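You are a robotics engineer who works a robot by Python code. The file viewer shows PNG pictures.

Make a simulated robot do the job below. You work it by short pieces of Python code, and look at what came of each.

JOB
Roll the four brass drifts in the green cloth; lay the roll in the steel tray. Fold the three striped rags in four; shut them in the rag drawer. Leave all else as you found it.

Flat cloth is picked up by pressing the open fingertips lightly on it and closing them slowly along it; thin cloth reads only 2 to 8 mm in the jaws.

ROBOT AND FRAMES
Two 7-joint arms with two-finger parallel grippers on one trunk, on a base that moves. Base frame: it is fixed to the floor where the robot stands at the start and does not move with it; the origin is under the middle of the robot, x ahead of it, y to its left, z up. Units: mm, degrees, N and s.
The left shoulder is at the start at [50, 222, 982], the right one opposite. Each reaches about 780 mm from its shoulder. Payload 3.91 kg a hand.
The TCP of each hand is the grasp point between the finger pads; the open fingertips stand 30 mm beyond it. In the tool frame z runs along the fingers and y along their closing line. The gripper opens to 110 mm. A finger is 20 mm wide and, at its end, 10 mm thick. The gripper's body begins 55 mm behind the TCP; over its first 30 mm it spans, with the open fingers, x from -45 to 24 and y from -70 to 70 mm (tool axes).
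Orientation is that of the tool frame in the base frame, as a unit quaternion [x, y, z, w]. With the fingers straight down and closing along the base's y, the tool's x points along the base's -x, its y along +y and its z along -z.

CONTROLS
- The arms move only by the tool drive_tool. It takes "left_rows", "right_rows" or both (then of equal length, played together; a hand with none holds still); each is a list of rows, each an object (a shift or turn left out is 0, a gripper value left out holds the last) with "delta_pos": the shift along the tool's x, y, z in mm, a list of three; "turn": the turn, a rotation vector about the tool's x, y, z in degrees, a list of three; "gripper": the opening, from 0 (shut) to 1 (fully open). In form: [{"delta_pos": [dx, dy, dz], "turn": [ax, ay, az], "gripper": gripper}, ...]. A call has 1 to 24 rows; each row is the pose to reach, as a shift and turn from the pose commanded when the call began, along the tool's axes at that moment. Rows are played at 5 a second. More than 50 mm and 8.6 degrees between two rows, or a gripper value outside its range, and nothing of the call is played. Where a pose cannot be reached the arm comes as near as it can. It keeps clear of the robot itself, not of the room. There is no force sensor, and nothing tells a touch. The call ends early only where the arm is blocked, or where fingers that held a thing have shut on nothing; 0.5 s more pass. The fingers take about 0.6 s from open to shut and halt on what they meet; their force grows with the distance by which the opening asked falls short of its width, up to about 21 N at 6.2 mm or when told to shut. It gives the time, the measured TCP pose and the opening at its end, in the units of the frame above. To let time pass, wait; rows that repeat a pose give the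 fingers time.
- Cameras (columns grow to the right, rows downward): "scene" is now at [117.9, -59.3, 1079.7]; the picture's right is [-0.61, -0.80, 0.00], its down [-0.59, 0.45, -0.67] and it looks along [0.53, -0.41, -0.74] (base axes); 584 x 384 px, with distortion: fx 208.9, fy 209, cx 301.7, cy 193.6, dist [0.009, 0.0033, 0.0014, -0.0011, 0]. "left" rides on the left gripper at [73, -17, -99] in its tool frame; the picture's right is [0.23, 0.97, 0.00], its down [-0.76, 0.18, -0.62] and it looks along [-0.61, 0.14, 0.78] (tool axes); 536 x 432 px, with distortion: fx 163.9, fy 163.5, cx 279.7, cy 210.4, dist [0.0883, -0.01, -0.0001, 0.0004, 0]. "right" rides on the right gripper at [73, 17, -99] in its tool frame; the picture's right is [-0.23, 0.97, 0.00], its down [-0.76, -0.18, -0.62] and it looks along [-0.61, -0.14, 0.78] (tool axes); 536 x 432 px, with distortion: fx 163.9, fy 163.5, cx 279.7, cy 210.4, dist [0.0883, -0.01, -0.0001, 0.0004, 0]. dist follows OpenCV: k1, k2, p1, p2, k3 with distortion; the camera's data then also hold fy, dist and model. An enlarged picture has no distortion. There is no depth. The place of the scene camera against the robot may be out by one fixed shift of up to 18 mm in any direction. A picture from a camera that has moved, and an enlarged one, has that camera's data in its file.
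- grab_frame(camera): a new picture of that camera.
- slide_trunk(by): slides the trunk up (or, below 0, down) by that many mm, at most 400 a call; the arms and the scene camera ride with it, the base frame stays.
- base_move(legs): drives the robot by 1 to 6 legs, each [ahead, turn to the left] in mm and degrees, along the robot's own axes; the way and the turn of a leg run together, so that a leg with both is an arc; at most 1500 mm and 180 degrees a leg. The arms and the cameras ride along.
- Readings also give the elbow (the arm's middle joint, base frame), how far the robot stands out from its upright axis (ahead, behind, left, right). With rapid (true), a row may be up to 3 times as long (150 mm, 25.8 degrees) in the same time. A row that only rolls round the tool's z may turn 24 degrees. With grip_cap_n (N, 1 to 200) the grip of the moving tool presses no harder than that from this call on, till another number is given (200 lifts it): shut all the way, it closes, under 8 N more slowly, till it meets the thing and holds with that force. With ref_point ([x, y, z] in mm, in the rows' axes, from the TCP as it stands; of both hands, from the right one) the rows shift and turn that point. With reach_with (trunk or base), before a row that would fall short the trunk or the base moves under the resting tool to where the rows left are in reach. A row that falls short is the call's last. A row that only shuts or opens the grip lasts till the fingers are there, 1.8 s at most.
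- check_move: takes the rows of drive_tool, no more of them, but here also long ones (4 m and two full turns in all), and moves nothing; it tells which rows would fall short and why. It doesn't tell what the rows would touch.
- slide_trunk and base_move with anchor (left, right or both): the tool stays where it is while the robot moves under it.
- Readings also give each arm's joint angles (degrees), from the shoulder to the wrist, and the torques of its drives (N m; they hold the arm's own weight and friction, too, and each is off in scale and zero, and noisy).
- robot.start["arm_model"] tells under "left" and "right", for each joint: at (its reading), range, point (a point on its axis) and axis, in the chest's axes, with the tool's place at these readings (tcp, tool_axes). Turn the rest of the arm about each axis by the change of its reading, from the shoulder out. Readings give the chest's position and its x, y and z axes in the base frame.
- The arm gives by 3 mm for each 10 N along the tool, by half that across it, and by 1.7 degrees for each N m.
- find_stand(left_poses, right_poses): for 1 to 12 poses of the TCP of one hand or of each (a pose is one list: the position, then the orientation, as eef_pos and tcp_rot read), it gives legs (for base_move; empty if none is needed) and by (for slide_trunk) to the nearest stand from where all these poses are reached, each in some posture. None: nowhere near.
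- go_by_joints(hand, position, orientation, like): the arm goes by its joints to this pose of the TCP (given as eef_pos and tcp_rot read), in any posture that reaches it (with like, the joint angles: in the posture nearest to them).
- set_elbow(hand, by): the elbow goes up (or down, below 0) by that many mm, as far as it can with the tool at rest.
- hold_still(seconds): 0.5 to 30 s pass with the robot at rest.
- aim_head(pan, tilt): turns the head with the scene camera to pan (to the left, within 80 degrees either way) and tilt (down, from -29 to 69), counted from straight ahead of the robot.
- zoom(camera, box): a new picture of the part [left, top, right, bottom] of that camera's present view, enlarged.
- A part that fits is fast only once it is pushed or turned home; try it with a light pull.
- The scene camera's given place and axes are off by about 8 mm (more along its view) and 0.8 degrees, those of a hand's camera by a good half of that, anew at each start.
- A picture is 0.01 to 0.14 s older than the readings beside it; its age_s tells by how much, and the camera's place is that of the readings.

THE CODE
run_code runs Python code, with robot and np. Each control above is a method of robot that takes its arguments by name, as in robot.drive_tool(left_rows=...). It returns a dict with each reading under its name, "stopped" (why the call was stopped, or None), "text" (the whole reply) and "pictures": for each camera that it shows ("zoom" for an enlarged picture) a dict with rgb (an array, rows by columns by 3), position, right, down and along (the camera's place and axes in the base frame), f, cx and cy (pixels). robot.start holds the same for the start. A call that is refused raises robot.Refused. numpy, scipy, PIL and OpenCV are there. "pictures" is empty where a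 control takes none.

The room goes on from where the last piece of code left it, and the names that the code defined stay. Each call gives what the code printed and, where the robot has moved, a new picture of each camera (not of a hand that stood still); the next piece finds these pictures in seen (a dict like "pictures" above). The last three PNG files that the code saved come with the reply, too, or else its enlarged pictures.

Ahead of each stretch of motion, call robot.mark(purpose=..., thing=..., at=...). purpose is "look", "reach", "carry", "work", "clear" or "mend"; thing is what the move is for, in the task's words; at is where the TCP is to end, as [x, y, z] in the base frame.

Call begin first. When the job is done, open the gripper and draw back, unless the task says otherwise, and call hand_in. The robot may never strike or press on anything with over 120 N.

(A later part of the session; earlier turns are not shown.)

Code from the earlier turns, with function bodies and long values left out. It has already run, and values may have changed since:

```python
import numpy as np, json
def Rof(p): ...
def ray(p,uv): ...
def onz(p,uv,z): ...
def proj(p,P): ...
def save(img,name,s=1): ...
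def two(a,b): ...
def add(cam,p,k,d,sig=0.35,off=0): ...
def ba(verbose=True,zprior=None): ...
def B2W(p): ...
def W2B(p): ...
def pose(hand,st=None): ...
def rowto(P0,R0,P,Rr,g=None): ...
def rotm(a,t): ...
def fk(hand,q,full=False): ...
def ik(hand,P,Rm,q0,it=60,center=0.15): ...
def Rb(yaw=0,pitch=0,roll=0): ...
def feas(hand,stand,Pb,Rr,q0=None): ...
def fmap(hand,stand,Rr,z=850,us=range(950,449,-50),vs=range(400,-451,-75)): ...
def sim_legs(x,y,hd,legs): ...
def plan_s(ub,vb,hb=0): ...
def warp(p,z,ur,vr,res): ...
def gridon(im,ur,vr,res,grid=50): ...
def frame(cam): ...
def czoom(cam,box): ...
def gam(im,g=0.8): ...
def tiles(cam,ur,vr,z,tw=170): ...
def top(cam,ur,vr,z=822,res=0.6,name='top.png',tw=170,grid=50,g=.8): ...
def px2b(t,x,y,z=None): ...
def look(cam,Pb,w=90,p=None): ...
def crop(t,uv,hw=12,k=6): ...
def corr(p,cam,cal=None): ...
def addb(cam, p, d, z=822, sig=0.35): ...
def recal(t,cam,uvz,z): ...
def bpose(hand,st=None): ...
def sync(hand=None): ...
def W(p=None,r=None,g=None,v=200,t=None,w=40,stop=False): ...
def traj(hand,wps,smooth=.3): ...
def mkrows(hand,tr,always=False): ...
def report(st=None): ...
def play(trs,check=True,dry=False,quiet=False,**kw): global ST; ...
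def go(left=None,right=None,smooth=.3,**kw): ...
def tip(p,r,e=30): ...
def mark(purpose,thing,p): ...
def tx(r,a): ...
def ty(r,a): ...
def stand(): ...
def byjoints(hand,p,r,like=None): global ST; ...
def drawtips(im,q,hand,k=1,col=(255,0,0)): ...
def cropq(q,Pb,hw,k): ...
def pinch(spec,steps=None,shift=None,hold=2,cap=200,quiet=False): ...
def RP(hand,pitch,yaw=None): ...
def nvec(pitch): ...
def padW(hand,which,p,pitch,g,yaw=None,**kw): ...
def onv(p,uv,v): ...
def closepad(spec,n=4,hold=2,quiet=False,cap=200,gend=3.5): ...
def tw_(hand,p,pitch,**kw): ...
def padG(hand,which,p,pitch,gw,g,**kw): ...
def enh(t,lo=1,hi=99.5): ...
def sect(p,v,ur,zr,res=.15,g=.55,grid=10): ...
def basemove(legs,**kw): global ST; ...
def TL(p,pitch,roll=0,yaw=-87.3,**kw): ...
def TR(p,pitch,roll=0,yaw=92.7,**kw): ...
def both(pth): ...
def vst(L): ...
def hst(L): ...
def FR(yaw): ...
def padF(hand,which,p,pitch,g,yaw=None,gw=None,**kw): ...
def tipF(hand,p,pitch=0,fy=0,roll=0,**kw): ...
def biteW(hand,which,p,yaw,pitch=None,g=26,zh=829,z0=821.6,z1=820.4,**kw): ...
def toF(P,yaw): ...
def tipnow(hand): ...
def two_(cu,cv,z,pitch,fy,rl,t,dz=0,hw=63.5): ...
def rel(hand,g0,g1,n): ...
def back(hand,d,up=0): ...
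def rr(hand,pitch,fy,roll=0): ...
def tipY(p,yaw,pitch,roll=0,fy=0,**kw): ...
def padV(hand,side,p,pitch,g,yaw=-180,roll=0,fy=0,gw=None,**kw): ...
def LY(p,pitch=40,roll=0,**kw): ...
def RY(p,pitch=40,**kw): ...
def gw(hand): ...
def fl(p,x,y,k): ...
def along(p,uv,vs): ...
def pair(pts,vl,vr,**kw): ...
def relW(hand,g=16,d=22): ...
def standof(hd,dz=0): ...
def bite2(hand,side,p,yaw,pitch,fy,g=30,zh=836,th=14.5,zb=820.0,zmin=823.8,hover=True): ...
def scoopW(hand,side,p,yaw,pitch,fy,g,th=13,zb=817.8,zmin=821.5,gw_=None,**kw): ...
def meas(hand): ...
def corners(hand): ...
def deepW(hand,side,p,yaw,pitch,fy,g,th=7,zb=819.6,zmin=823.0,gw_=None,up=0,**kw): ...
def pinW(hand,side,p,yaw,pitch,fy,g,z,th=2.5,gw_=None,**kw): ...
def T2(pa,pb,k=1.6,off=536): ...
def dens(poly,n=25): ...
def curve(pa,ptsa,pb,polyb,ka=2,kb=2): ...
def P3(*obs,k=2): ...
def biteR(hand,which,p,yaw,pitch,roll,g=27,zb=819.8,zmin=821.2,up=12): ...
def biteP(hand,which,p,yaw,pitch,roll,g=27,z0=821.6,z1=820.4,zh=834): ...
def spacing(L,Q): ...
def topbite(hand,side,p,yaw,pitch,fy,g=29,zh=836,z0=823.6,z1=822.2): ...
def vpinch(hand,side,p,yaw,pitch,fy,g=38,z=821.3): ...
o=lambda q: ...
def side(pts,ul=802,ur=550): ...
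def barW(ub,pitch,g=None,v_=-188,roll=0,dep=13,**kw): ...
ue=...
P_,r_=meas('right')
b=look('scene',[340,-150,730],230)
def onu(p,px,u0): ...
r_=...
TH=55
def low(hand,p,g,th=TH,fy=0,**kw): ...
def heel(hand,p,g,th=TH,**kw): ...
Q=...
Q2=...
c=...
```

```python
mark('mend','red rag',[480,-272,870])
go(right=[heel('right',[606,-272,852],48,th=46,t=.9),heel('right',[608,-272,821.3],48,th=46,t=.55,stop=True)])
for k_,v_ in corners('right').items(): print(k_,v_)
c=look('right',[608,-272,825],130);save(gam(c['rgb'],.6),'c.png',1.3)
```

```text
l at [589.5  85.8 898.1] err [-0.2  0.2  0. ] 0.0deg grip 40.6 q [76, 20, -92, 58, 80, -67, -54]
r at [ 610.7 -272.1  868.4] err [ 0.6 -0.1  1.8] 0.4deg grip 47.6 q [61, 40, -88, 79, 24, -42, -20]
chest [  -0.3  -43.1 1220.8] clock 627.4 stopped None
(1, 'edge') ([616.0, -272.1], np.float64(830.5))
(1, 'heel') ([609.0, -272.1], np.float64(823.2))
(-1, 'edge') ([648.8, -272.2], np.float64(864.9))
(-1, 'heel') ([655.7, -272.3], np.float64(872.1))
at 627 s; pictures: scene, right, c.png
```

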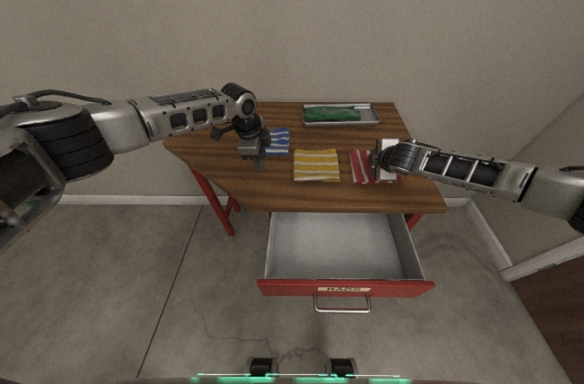

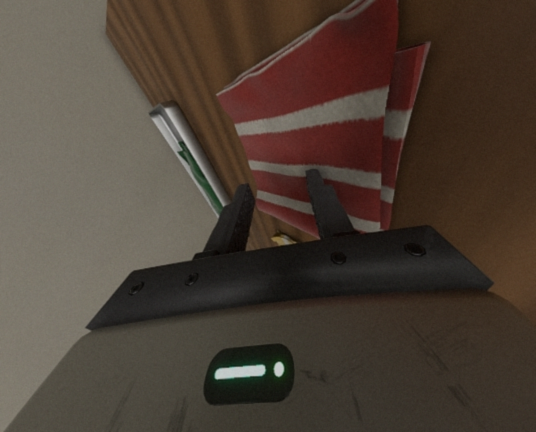

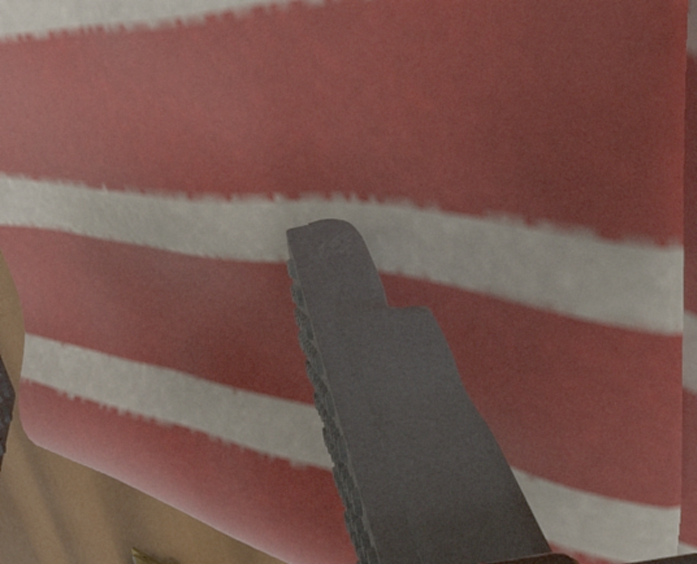

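```python
mark('work','red rag',[490,-272,868])
go(right=[heel('right',[570,-272,821.2],48,th=47,t=.7)])
t=top('scene',(380,720),(-400,40),z=826,res=0.45,name='t.png',grid=20)
```

```text
l at [589.5  85.7 898. ] err [-0.1  0.1 -0.1] 0.0deg grip 40.6 q [76, 20, -92, 58, 80, -67, -54]
r at [ 572.3 -272.2  868.3] err [ 1.  -0.2  1.8] 0.2deg grip 47.2 q [58, 45, -87, 90, 18, -47, -14]
chest [  -0.2  -43.  1220.7] clock 628.8 stopped None
at 629 s; pictures: scene, right, t.png
```

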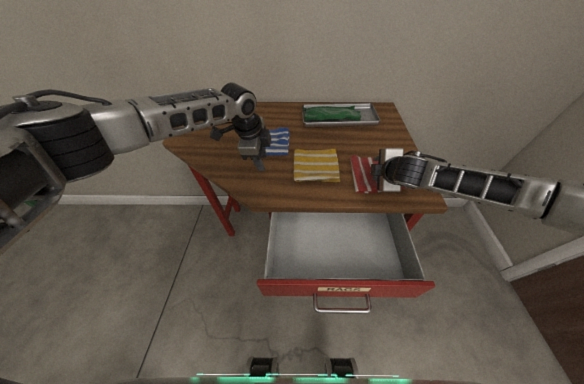

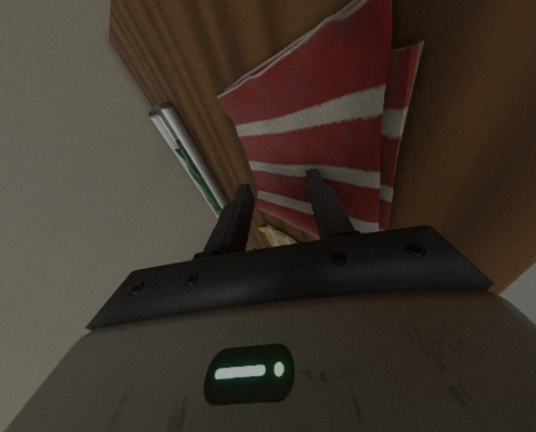

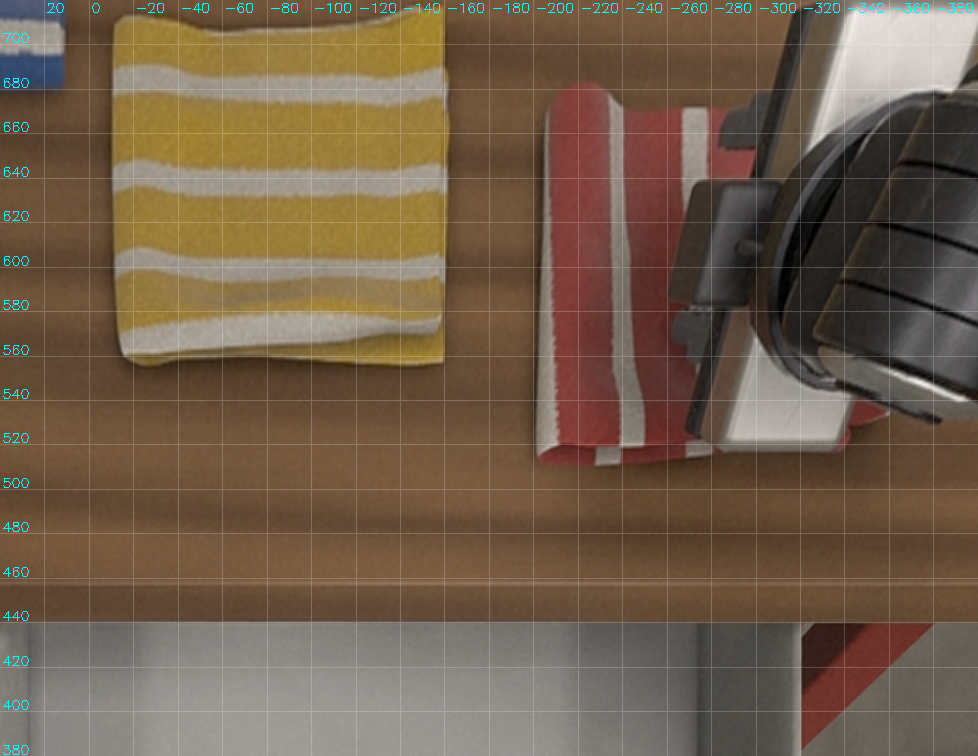

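```python
Q=[heel('right',[486,-272,821.2],48,th=50,t=1.1,stop=True),heel('right',[480,-272,848],48,th=52,t=.4),low('right',[425,-270,856],48,t=.45),low('right',[408,-270,828],48,t=.45)]
c=go(right=Q,dry=True)
go(right=Q)
c=look('right',[440,-272,822],210);save(gam(c['rgb'],.6),'c.png',1.5)
t=top('scene',(380,720),(-400,40),z=826,res=0.45,name='t.png',grid=20)
for q in ([432,-272,820],[432,-272,810],[463,-272,818],[432,-340,820],[432,-200,820]): print(proj(c,B2W(q))*1.5)
```

```text
15 rows: every row is in reach
l at [589.6  85.7 898.1] err [-0.   0.1  0. ] 0.0deg grip 40.6 q [76, 20, -92, 58, 80, -67, -54]
r at [ 397.4 -270.2  865.3] err [ 0.2 -0.2  0.4] 0.1deg grip 48.0 q [39, 61, -91, 124, -19, -64, 9]
chest [  -0.2  -43.2 1220.3] clock 632.3 stopped None
[[431.8 319.7]]
[[462.5 302.9]]
[[367.8 292.8]]
[[366.7 -24.6]]
[[472.2 532.9]]
at 632 s; pictures: scene, right, c.png, t.png
```

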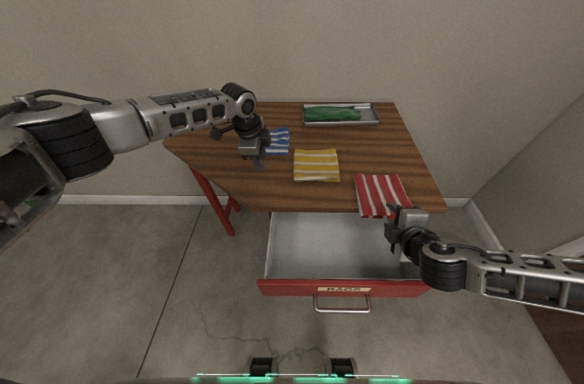

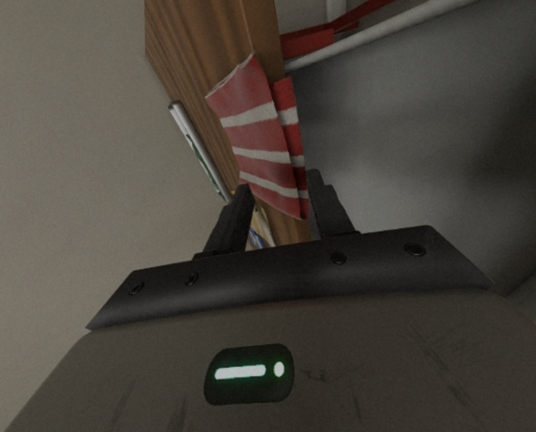

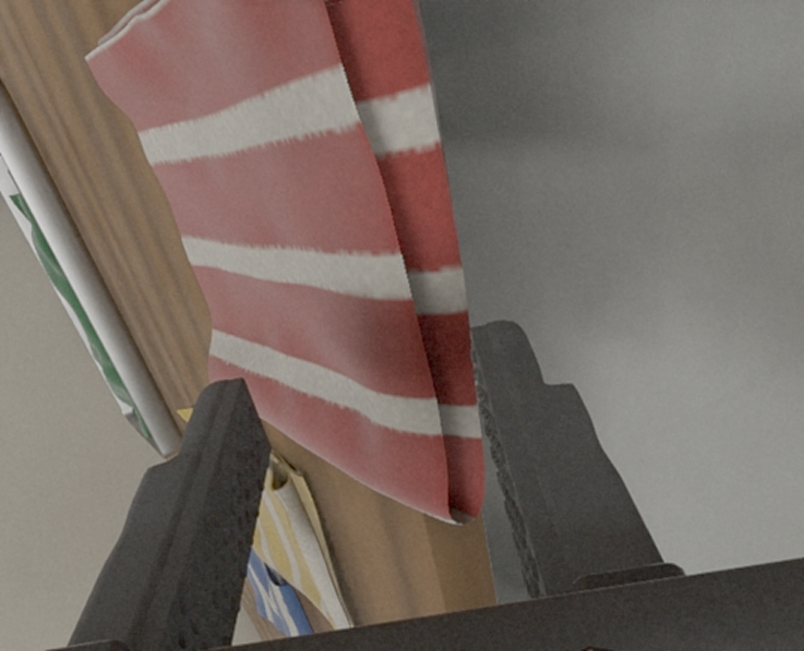

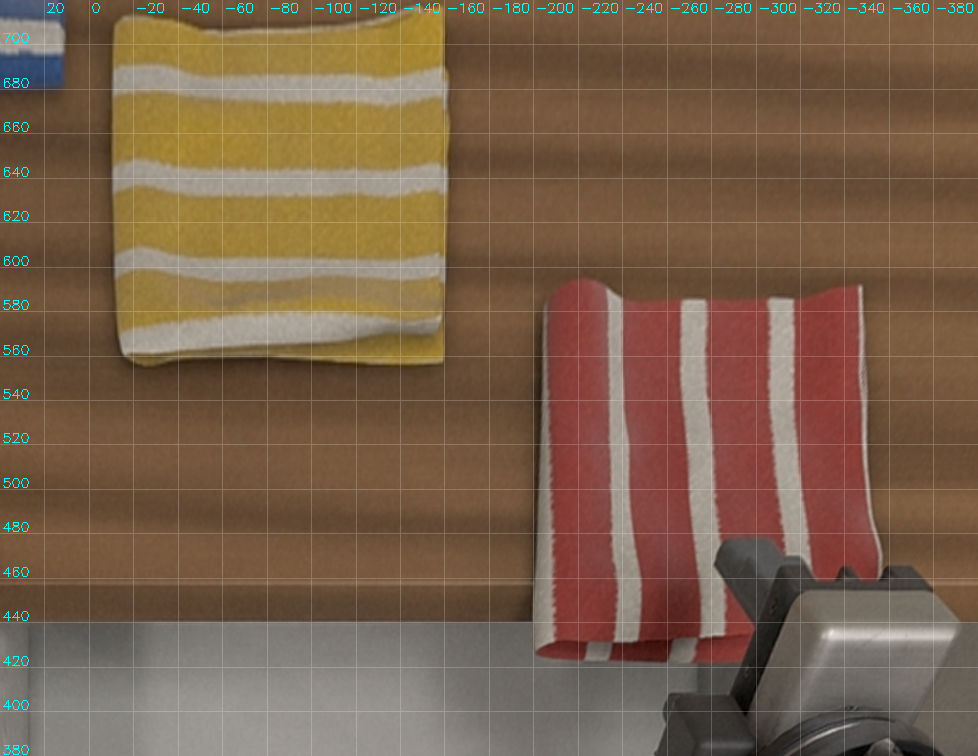

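```python
mark('reach','red rag',[435,-272,844])
Q=[low('right',[411,-272,814],54,t=.4),low('right',[452,-272,786],54,t=.7),low('right',[455,-272,806],38,t=.5),low('right',[456,-272,824],20,t=.5,stop=True),low('right',[456,-272,824],0,gw=7,t=.8,stop=True),W(t=.4,stop=True)]
c=go(right=Q,dry=True)
go(right=Q)
c=look('right',tipnow('right'),210);save(gam(c['rgb'],.6),'c.png',1.5)
```

```text
18 rows: every row is in reach
l at [589.5  85.7 898. ] err [-0.1  0.1 -0.1] 0.0deg grip 40.6 q [76, 20, -92, 58, 80, -67, -54]
r at [ 434.2 -272.   844.5] err [0.8 0.  0.4] 0.1deg grip 3.5 q [40, 57, -89, 114, -17, -58, 9]
chest [  -0.2  -43.2 1220.3] clock 635.9 stopped None
at 636 s; pictures: scene, right, c.png
```

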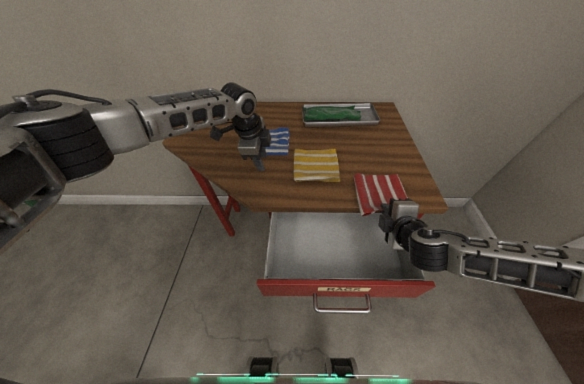

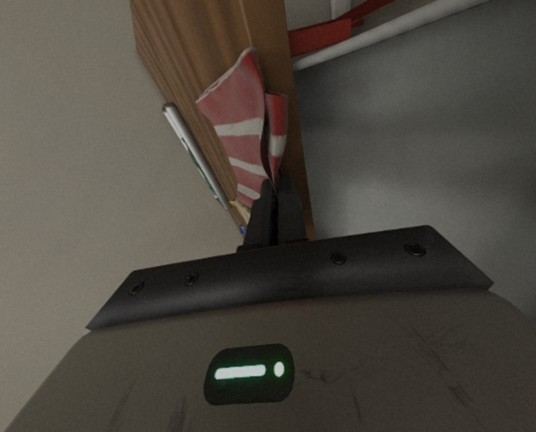

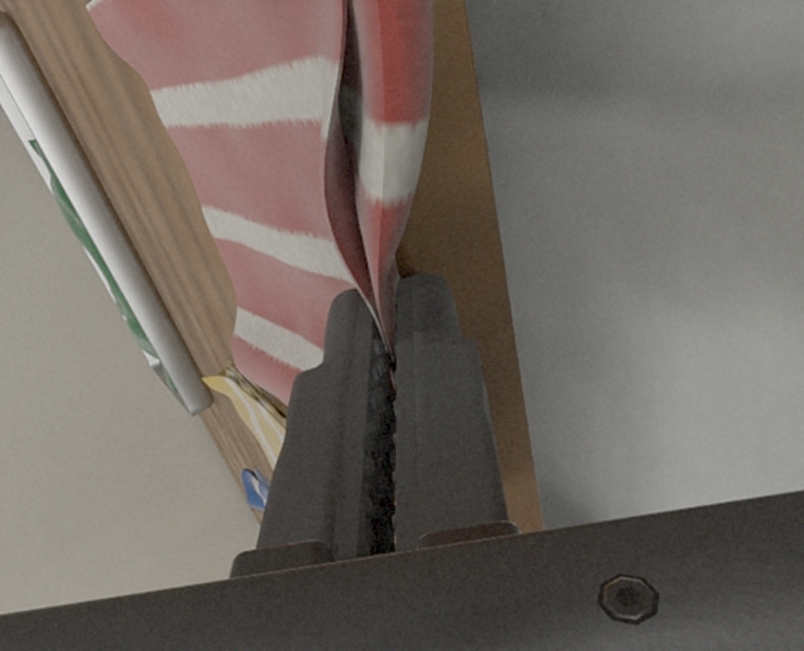

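```python
mark('carry','red rag',[385,-178,716])
Q=[tipY([440,-272,875],90,42,0,t=.6),tipY([415,-272,940],90,22,0,t=.7),tipY([380,-280,950],90,12,0,fy=-25,t=.7),tipY([374,-300,935],90,8,0,fy=-90,t=1.6)]
c=go(right=Q,dry=True)
go(right=Q)
c=look('right',[374,-300,800],330);save(gam(c['rgb'],.6),'c.png',1.5)
b=look('scene',[374,-280,820],170);save(gam(b['rgb'],.7),'b.png',1.5)
```

```text
20 rows: every row is in reach
l at [589.5  85.6 898. ] err [-0.1 -0.  -0.1] 0.2deg grip 40.6 q [76, 20, -92, 58, 80, -67, -54]
r at [ 375.  -296.1  964.9] err [ 1.  -0.3  0.2] 0.2deg grip 3.1 q [65, 58, -74, 119, 72, -98, 59]
chest [  -0.2  -43.2 1220.6] clock 640.5 stopped None
at 641 s; pictures: scene, right, c.png, b.png
```

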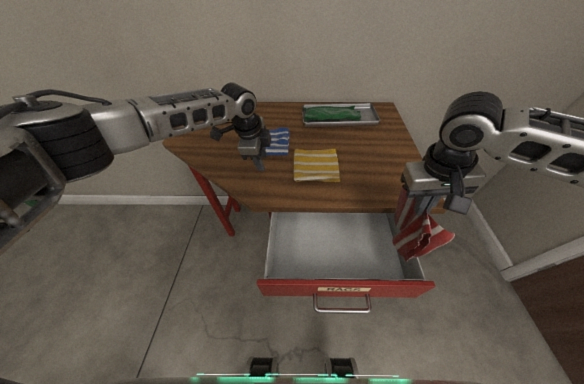

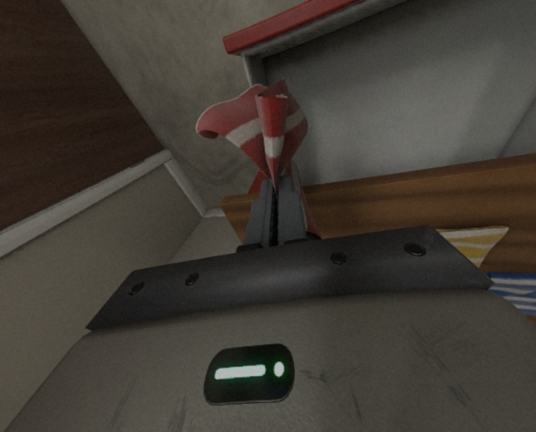

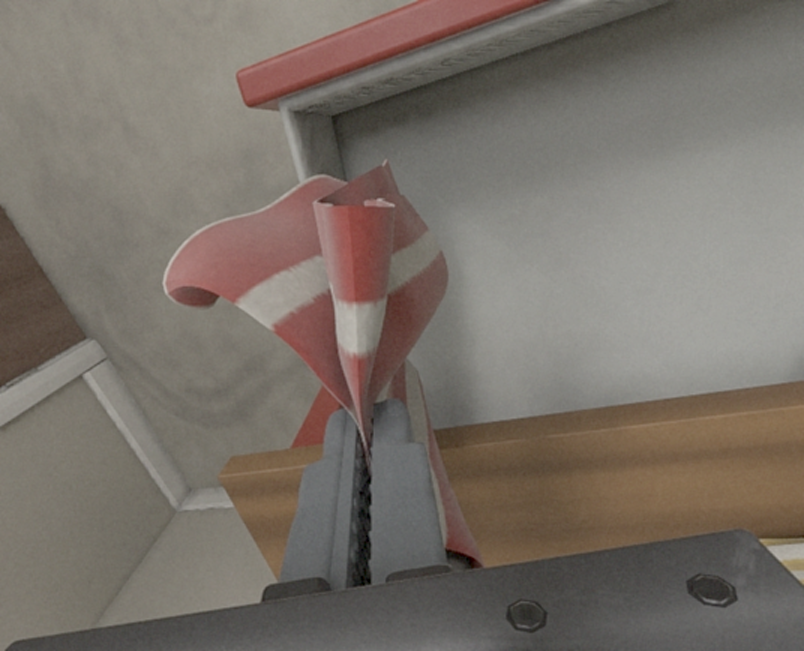

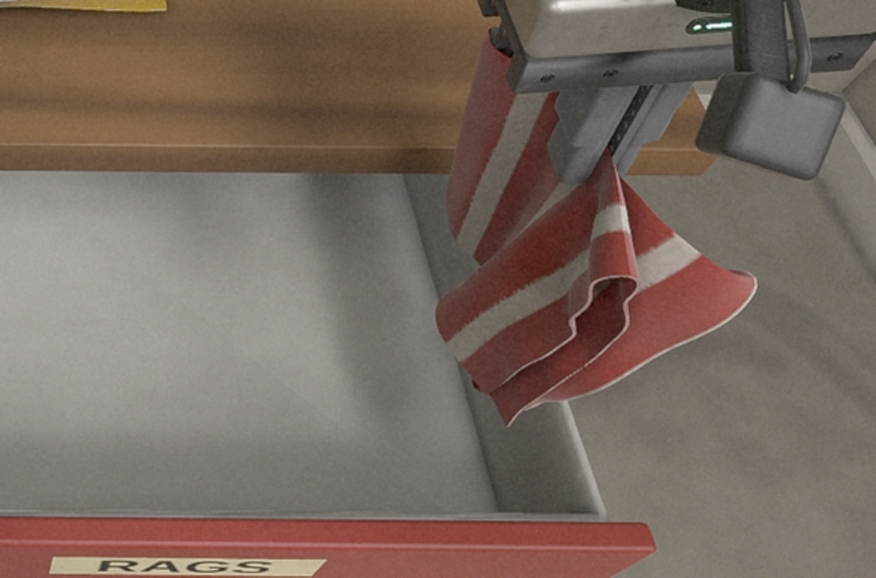

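```python
Q=[tipY([374,-280,905],90,68,0,fy=-90,t=1.7)]
c=go(right=Q,dry=True)
go(right=Q)
c=look('right',[350,-300,860],330);save(gam(c['rgb'],.6),'c.png',1.5)
b=look('scene',[374,-290,820],150);save(gam(b['rgb'],.7),'b.png',1.5)
```

```text
10 rows: every row is in reach
l at [589.7  85.5 898.1] err [ 0.  -0.1  0. ] 0.2deg grip 40.6 q [76, 20, -92, 58, 80, -67, -54]
r at [ 375.2 -252.   917.1] err [1.2 0.2 0.9] 0.5deg grip 3.1 q [85, 7, -132, 90, 81, -116, 88]
chest [  -0.1  -43.3 1220.4] clock 643.8 stopped None
at 644 s; pictures: scene, right, c.png, b.png
```

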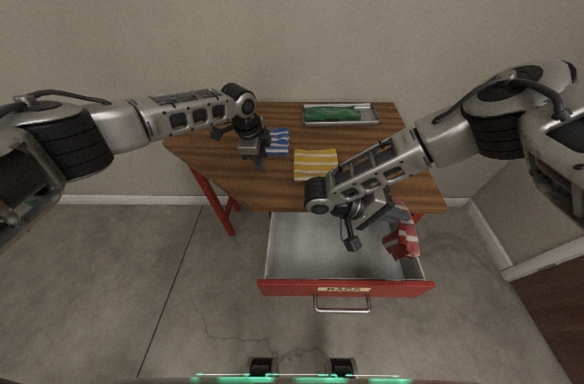

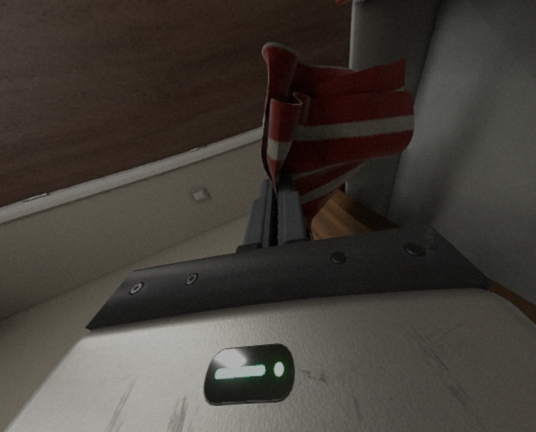

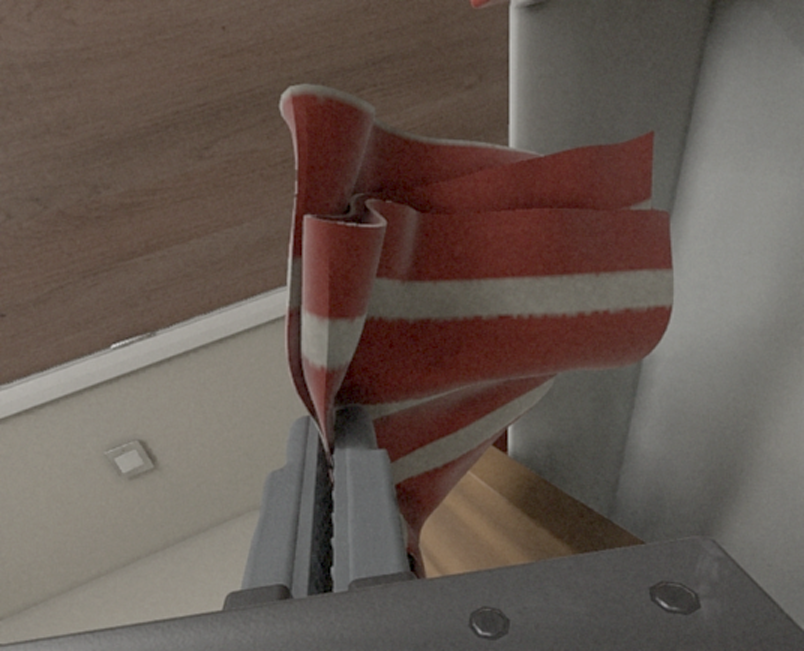

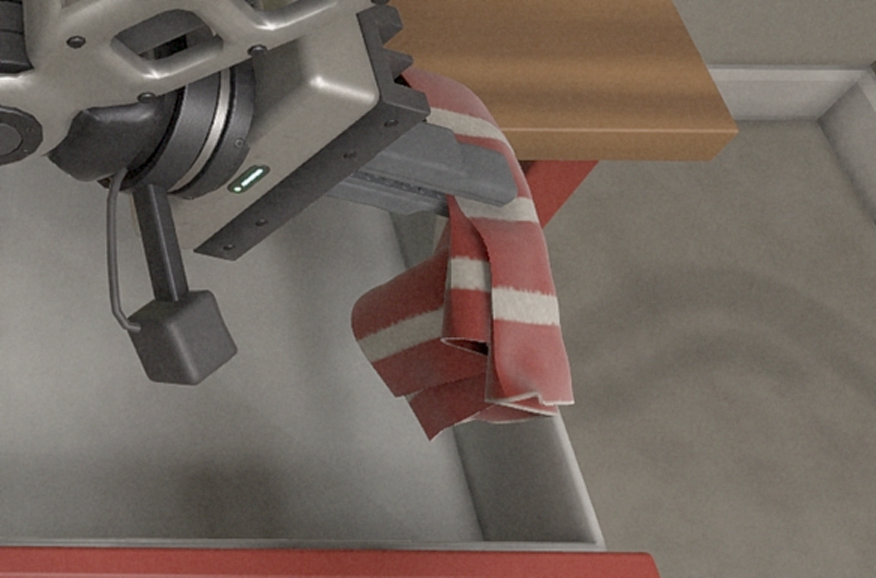

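```python
import inspect
report()
```

```text
l at [589.7  85.5 898.1] err [ 0.  -0.1  0. ] 0.2deg grip 40.6 q [76, 20, -92, 58, 80, -67, -54]
r at [ 375.2 -252.   917.1] err [1.2 0.2 0.9] 0.5deg grip 3.1 q [85, 7, -132, 90, 81, -116, 88]
chest [  -0.1  -43.3 1220.4] clock 643.8 stopped None
at 644 s; pictures: none, as the robot has not moved
```

```python
p=frame('scene');save(gam(p['rgb'],.8),'a.png',2)
z=look('scene',[380,-280,830],130);save(gam(z['rgb'],.8),'b.png')
p=frame('right');save(gam(p['rgb'],.8),'c.png',2)
```

```text
at 644 s; pictures: a.png, b.png, c.png
```

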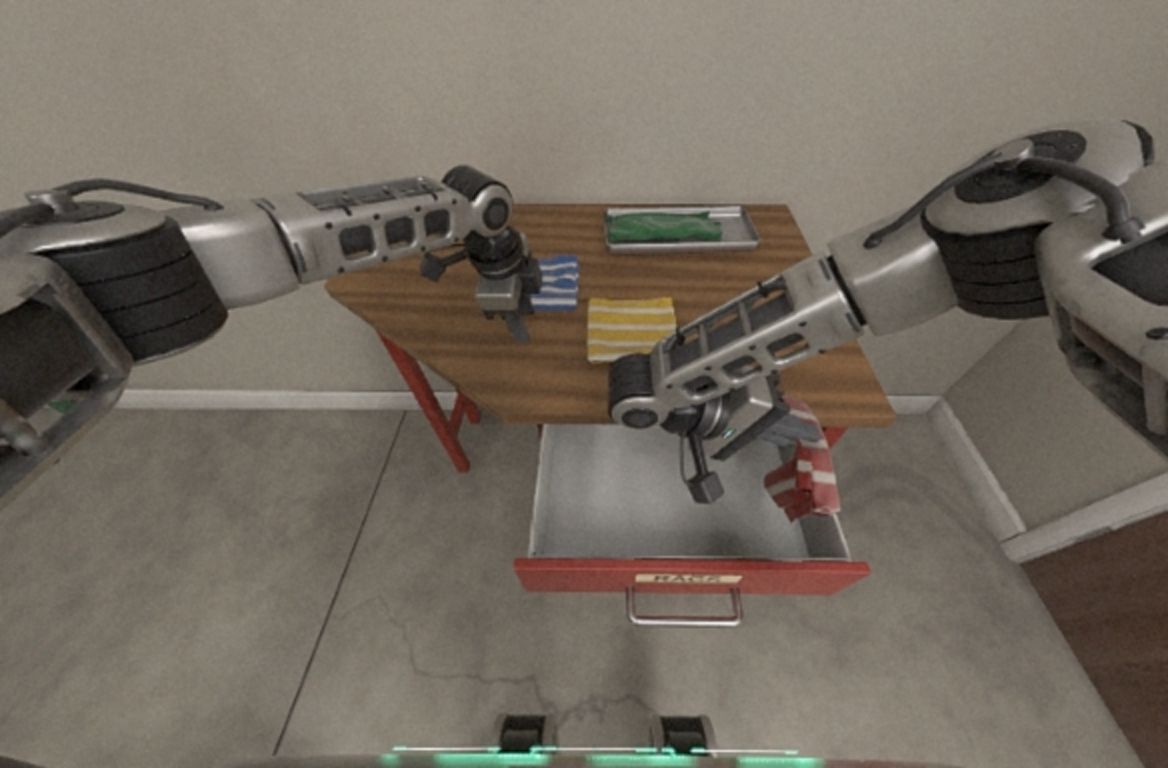

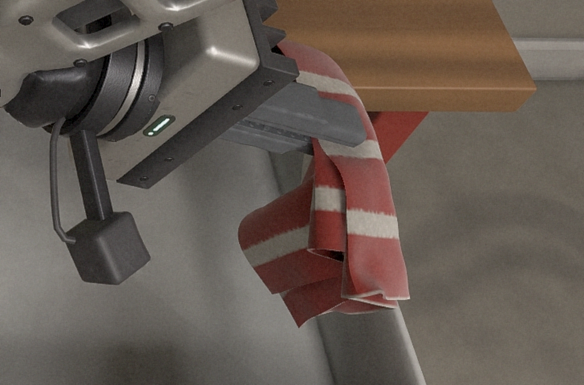

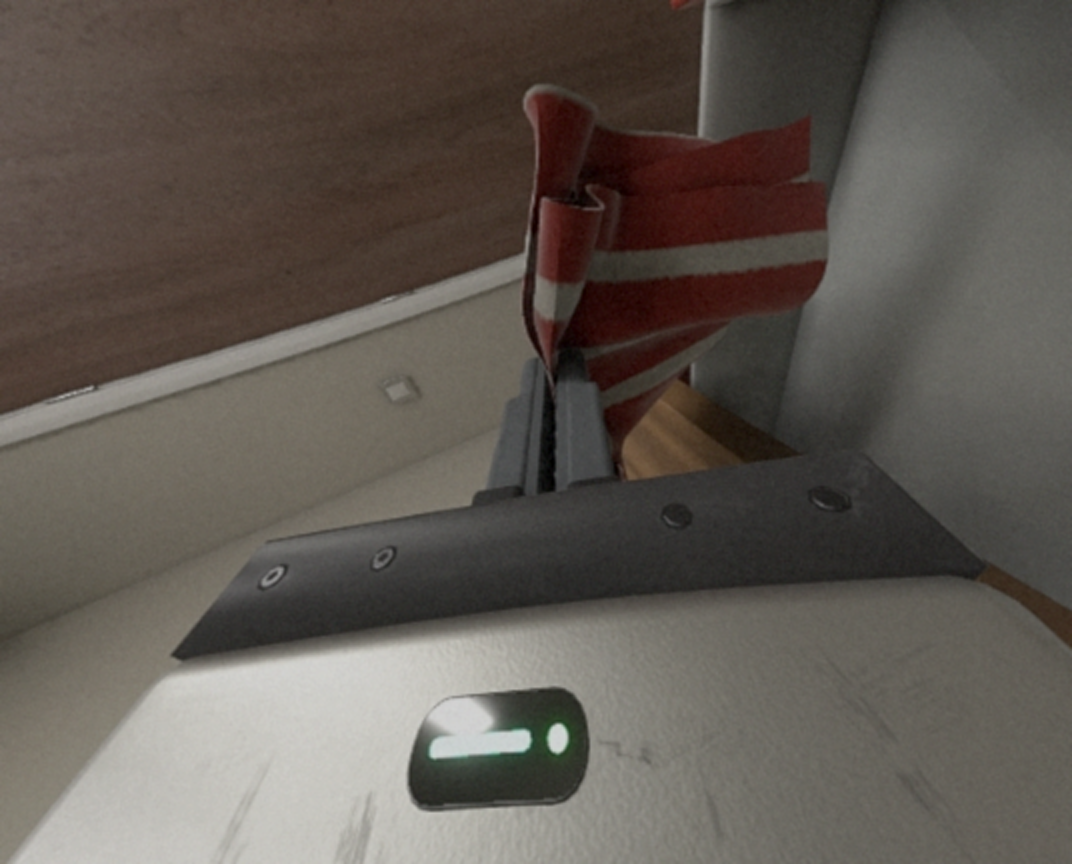

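```python
zs=look('scene',[350,-290,840],100);save(gam(zs['rgb'],.7),'a.png',2)
zr=czoom('right',[235,20,445,230]);save(gam(zr['rgb'],.55),'b.png',2)
print(zs['rgb'].shape,zr['rgb'].shape)
```

```text
(385, 584, 3) (434, 536, 3)
at 644 s; pictures: a.png, b.png
```

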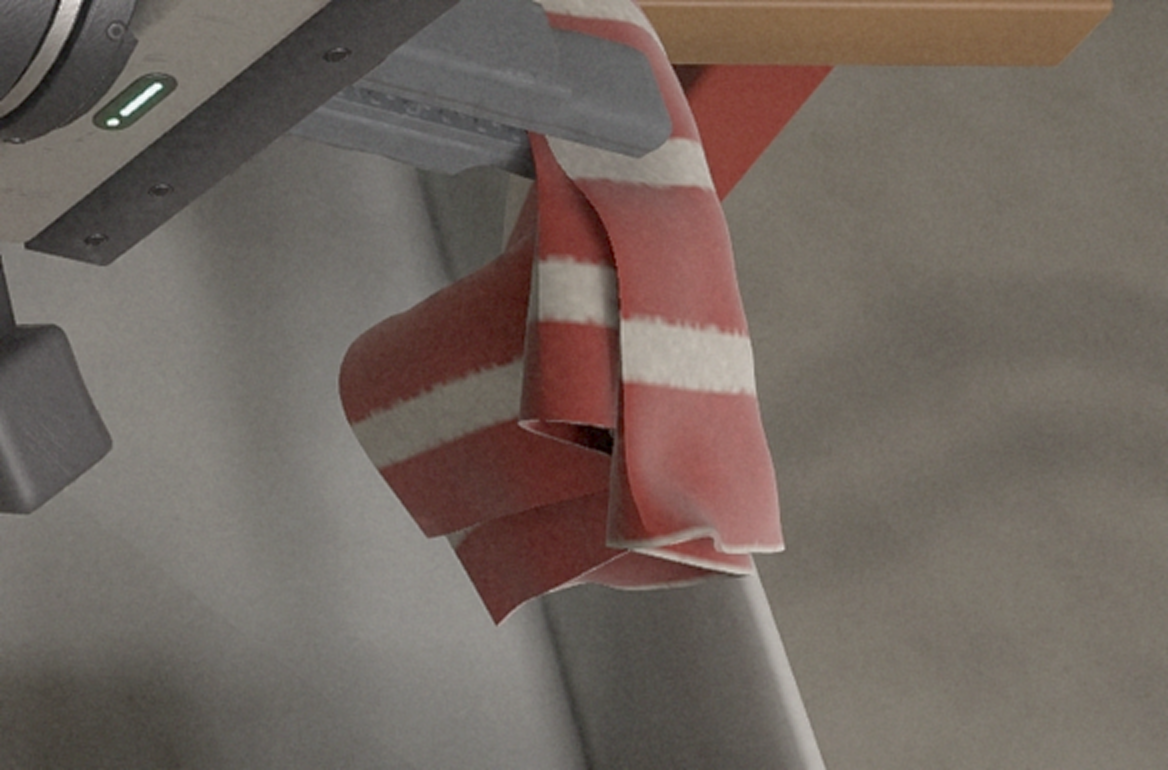

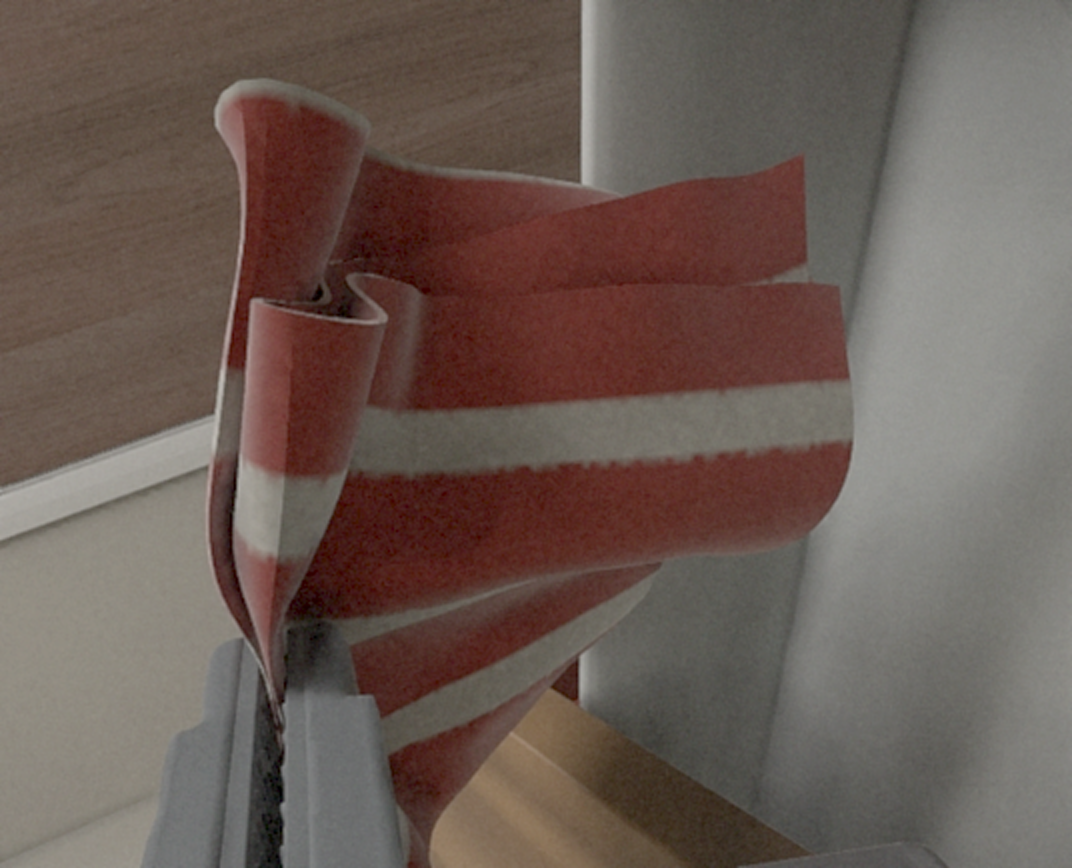

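```python
for nm,a,b in [('L1 corner',(428,537),(838,286)),('L2 corner',(498,625),(804,155)),('stripe far',(352,423),(850,440)),('stripe near',(380,467),(850,380)),('bottom crease corner',(520,425),(383,318)),('top crease corner',(608,546),(368,128)),('top crease corner2',(783,549),(225,100))]:
    print(nm,P3((zs,a),(zr,b)))
print(corners('right'))
```

```text
L1 corner (array([ 340.2, -273.3,  782.9]), [0.8, 0.8])
L2 corner (array([ 319.3, -283. ,  784.7]), [0.8, 0.8])
stripe far (array([ 363.2, -258.3,  792.5]), [0.5, 0.5])
stripe near (array([ 354.8, -264.4,  787.3]), [0.5, 0.5])
bottom crease corner (array([ 317.7, -249.9,  888.8]), [0.5, 0.5])
top crease corner (array([ 298.9, -264.7,  879.3]), [1.3, 1.3])
top crease corner2 (array([ 292.2, -289.9,  889.2]), [1.0, 1.0])
{(1, 'edge'): ([375.3, -279.2], np.float64(904.3)), (1, 'heel'): ([375.4, -275.5], np.float64(895.0)), (-1, 'edge'): ([375.3, -280.4], np.float64(907.1)), (-1, 'heel'): ([375.2, -284.2], np.float64(916.4))}
at 644 s; pictures: none, as the robot has not moved
```

```python
def rT(p,th,**kw): return tipY(p,90,th,0,fy=-90,**kw)
path=[rT([374,-312,890],66,v=110),rT([375,-320,815],64,v=110),rT([386,-285,770],60,v=80),rT([394,-240,730],55,v=80),rT([398,-200,704],51,v=70),rT([400,-174,697],49,v=60)]
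c=go(right=path,dry=True)
```

```text
20 rows: every row is in reach
at 644 s; pictures: scene
```

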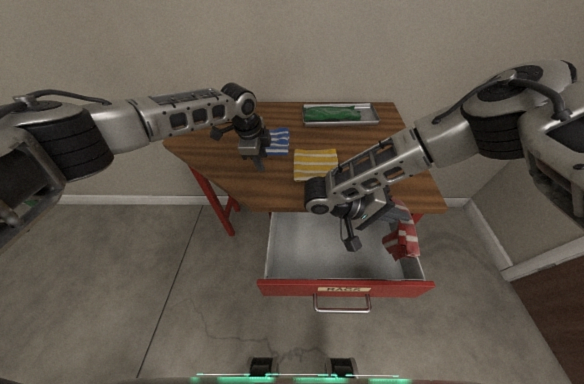

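```python
mark('carry','red striped rag into the rag drawer',[400,-151,717])
go(right=path[:3])
zs=look('scene',[370,-290,720],110);save(gam(zs['rgb'],.7),'a.png',2)
zr=czoom('right',[200,0,470,240]);save(gam(zr['rgb'],.55),'b.png',2)
```

```text
l at [589.6  85.5 898.1] err [-0.1 -0.1  0. ] 0.2deg grip 40.6 q [76, 20, -92, 58, 80, -67, -54]
r at [ 386.7 -259.   785.2] err [0.7 0.  0.2] 0.2deg grip 3.1 q [70, 3, -136, 68, 72, -99, 81]
chest [  -0.1  -43.3 1221. ] clock 646.8 stopped None
at 647 s; pictures: scene, right, a.png, b.png
```

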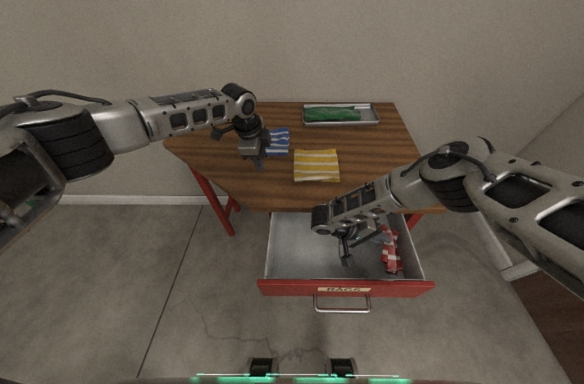

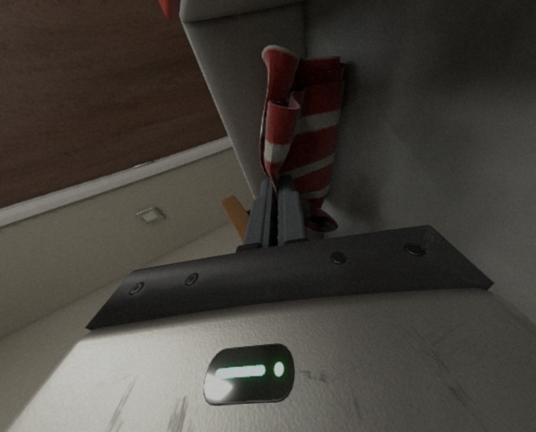

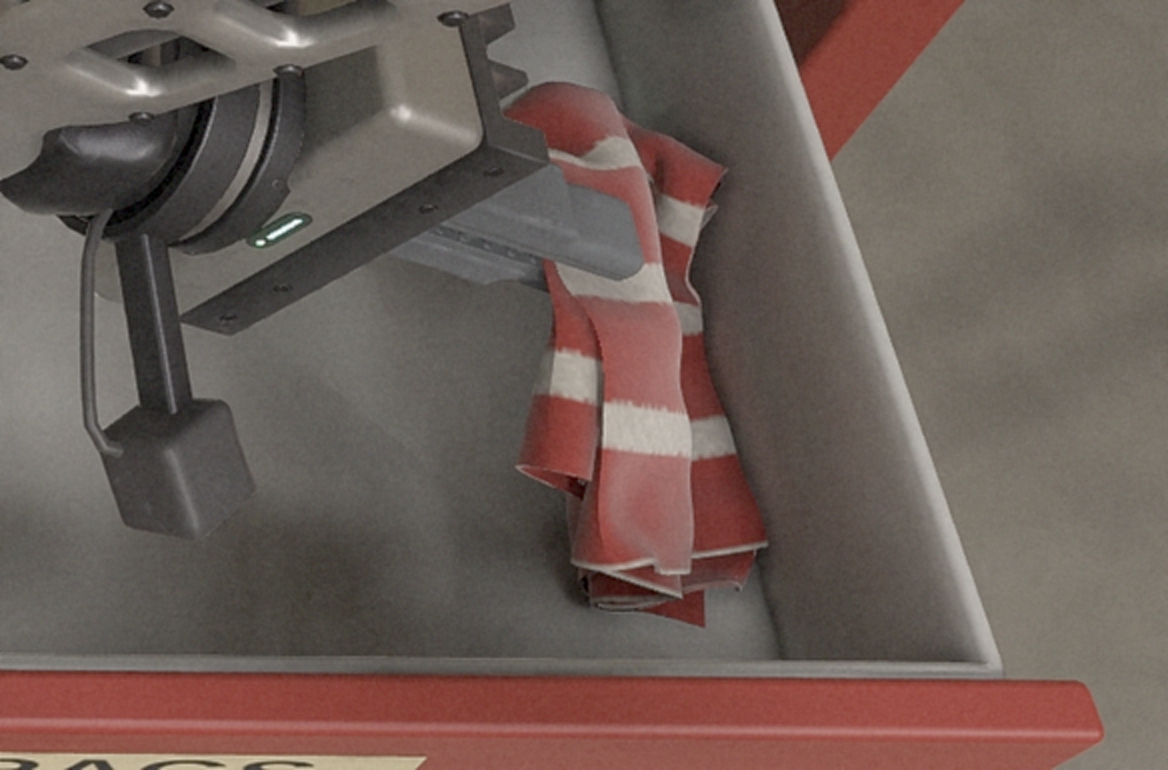

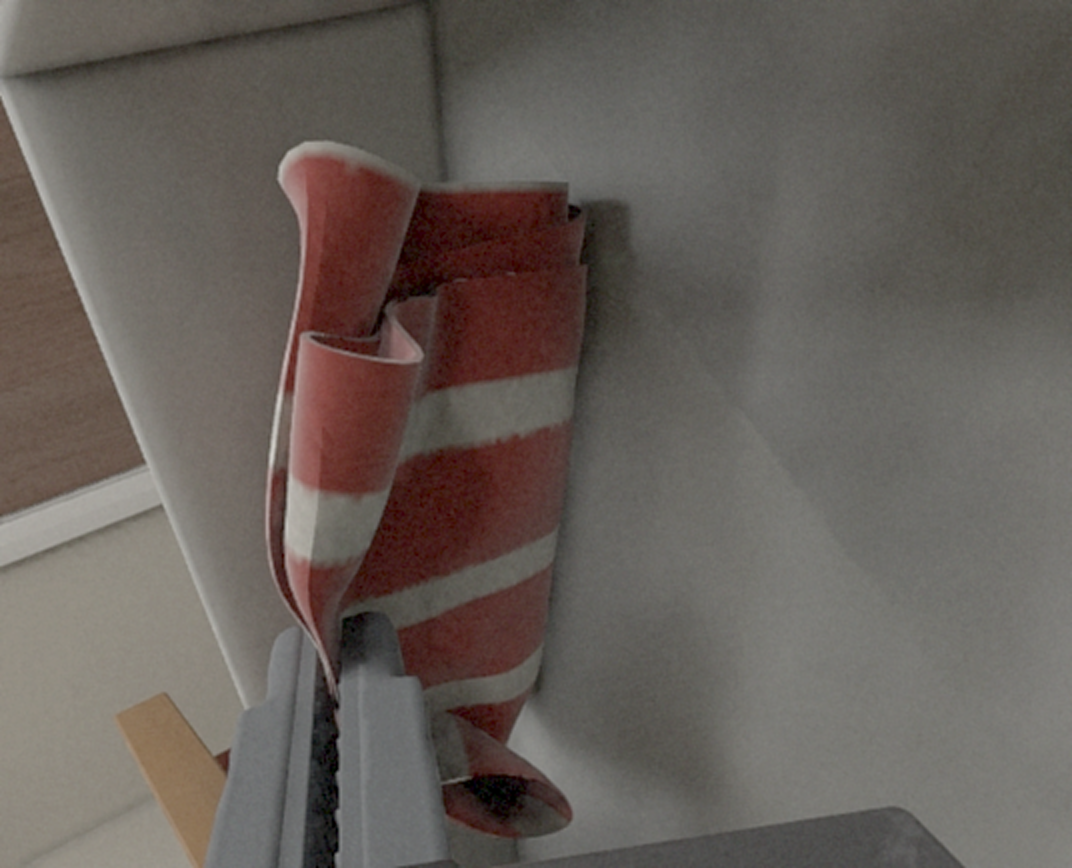

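```python
go(right=[rT([393,-245,738],57,v=80),rT([397,-205,714],54,v=70),rT([399,-180,706],52,v=60)])
zs=look('scene',[390,-250,700],110);save(gam(zs['rgb'],.7),'a.png',2)
zr=czoom('right',[200,20,470,260]);save(gam(zr['rgb'],.55),'b.png',2)
```

```text
l at [589.5  85.6 897.9] err [-0.1 -0.  -0.2] 0.0deg grip 40.6 q [76, 20, -92, 58, 80, -67, -54]
r at [ 399.8 -156.3  725. ] err [0.8 0.1 0.5] 0.3deg grip 3.1 q [52, -14, -123, 30, 61, -94, 66]
chest [  -0.2  -43.2 1221.1] clock 650.1 stopped None
at 650 s; pictures: scene, right, a.png, b.png
```

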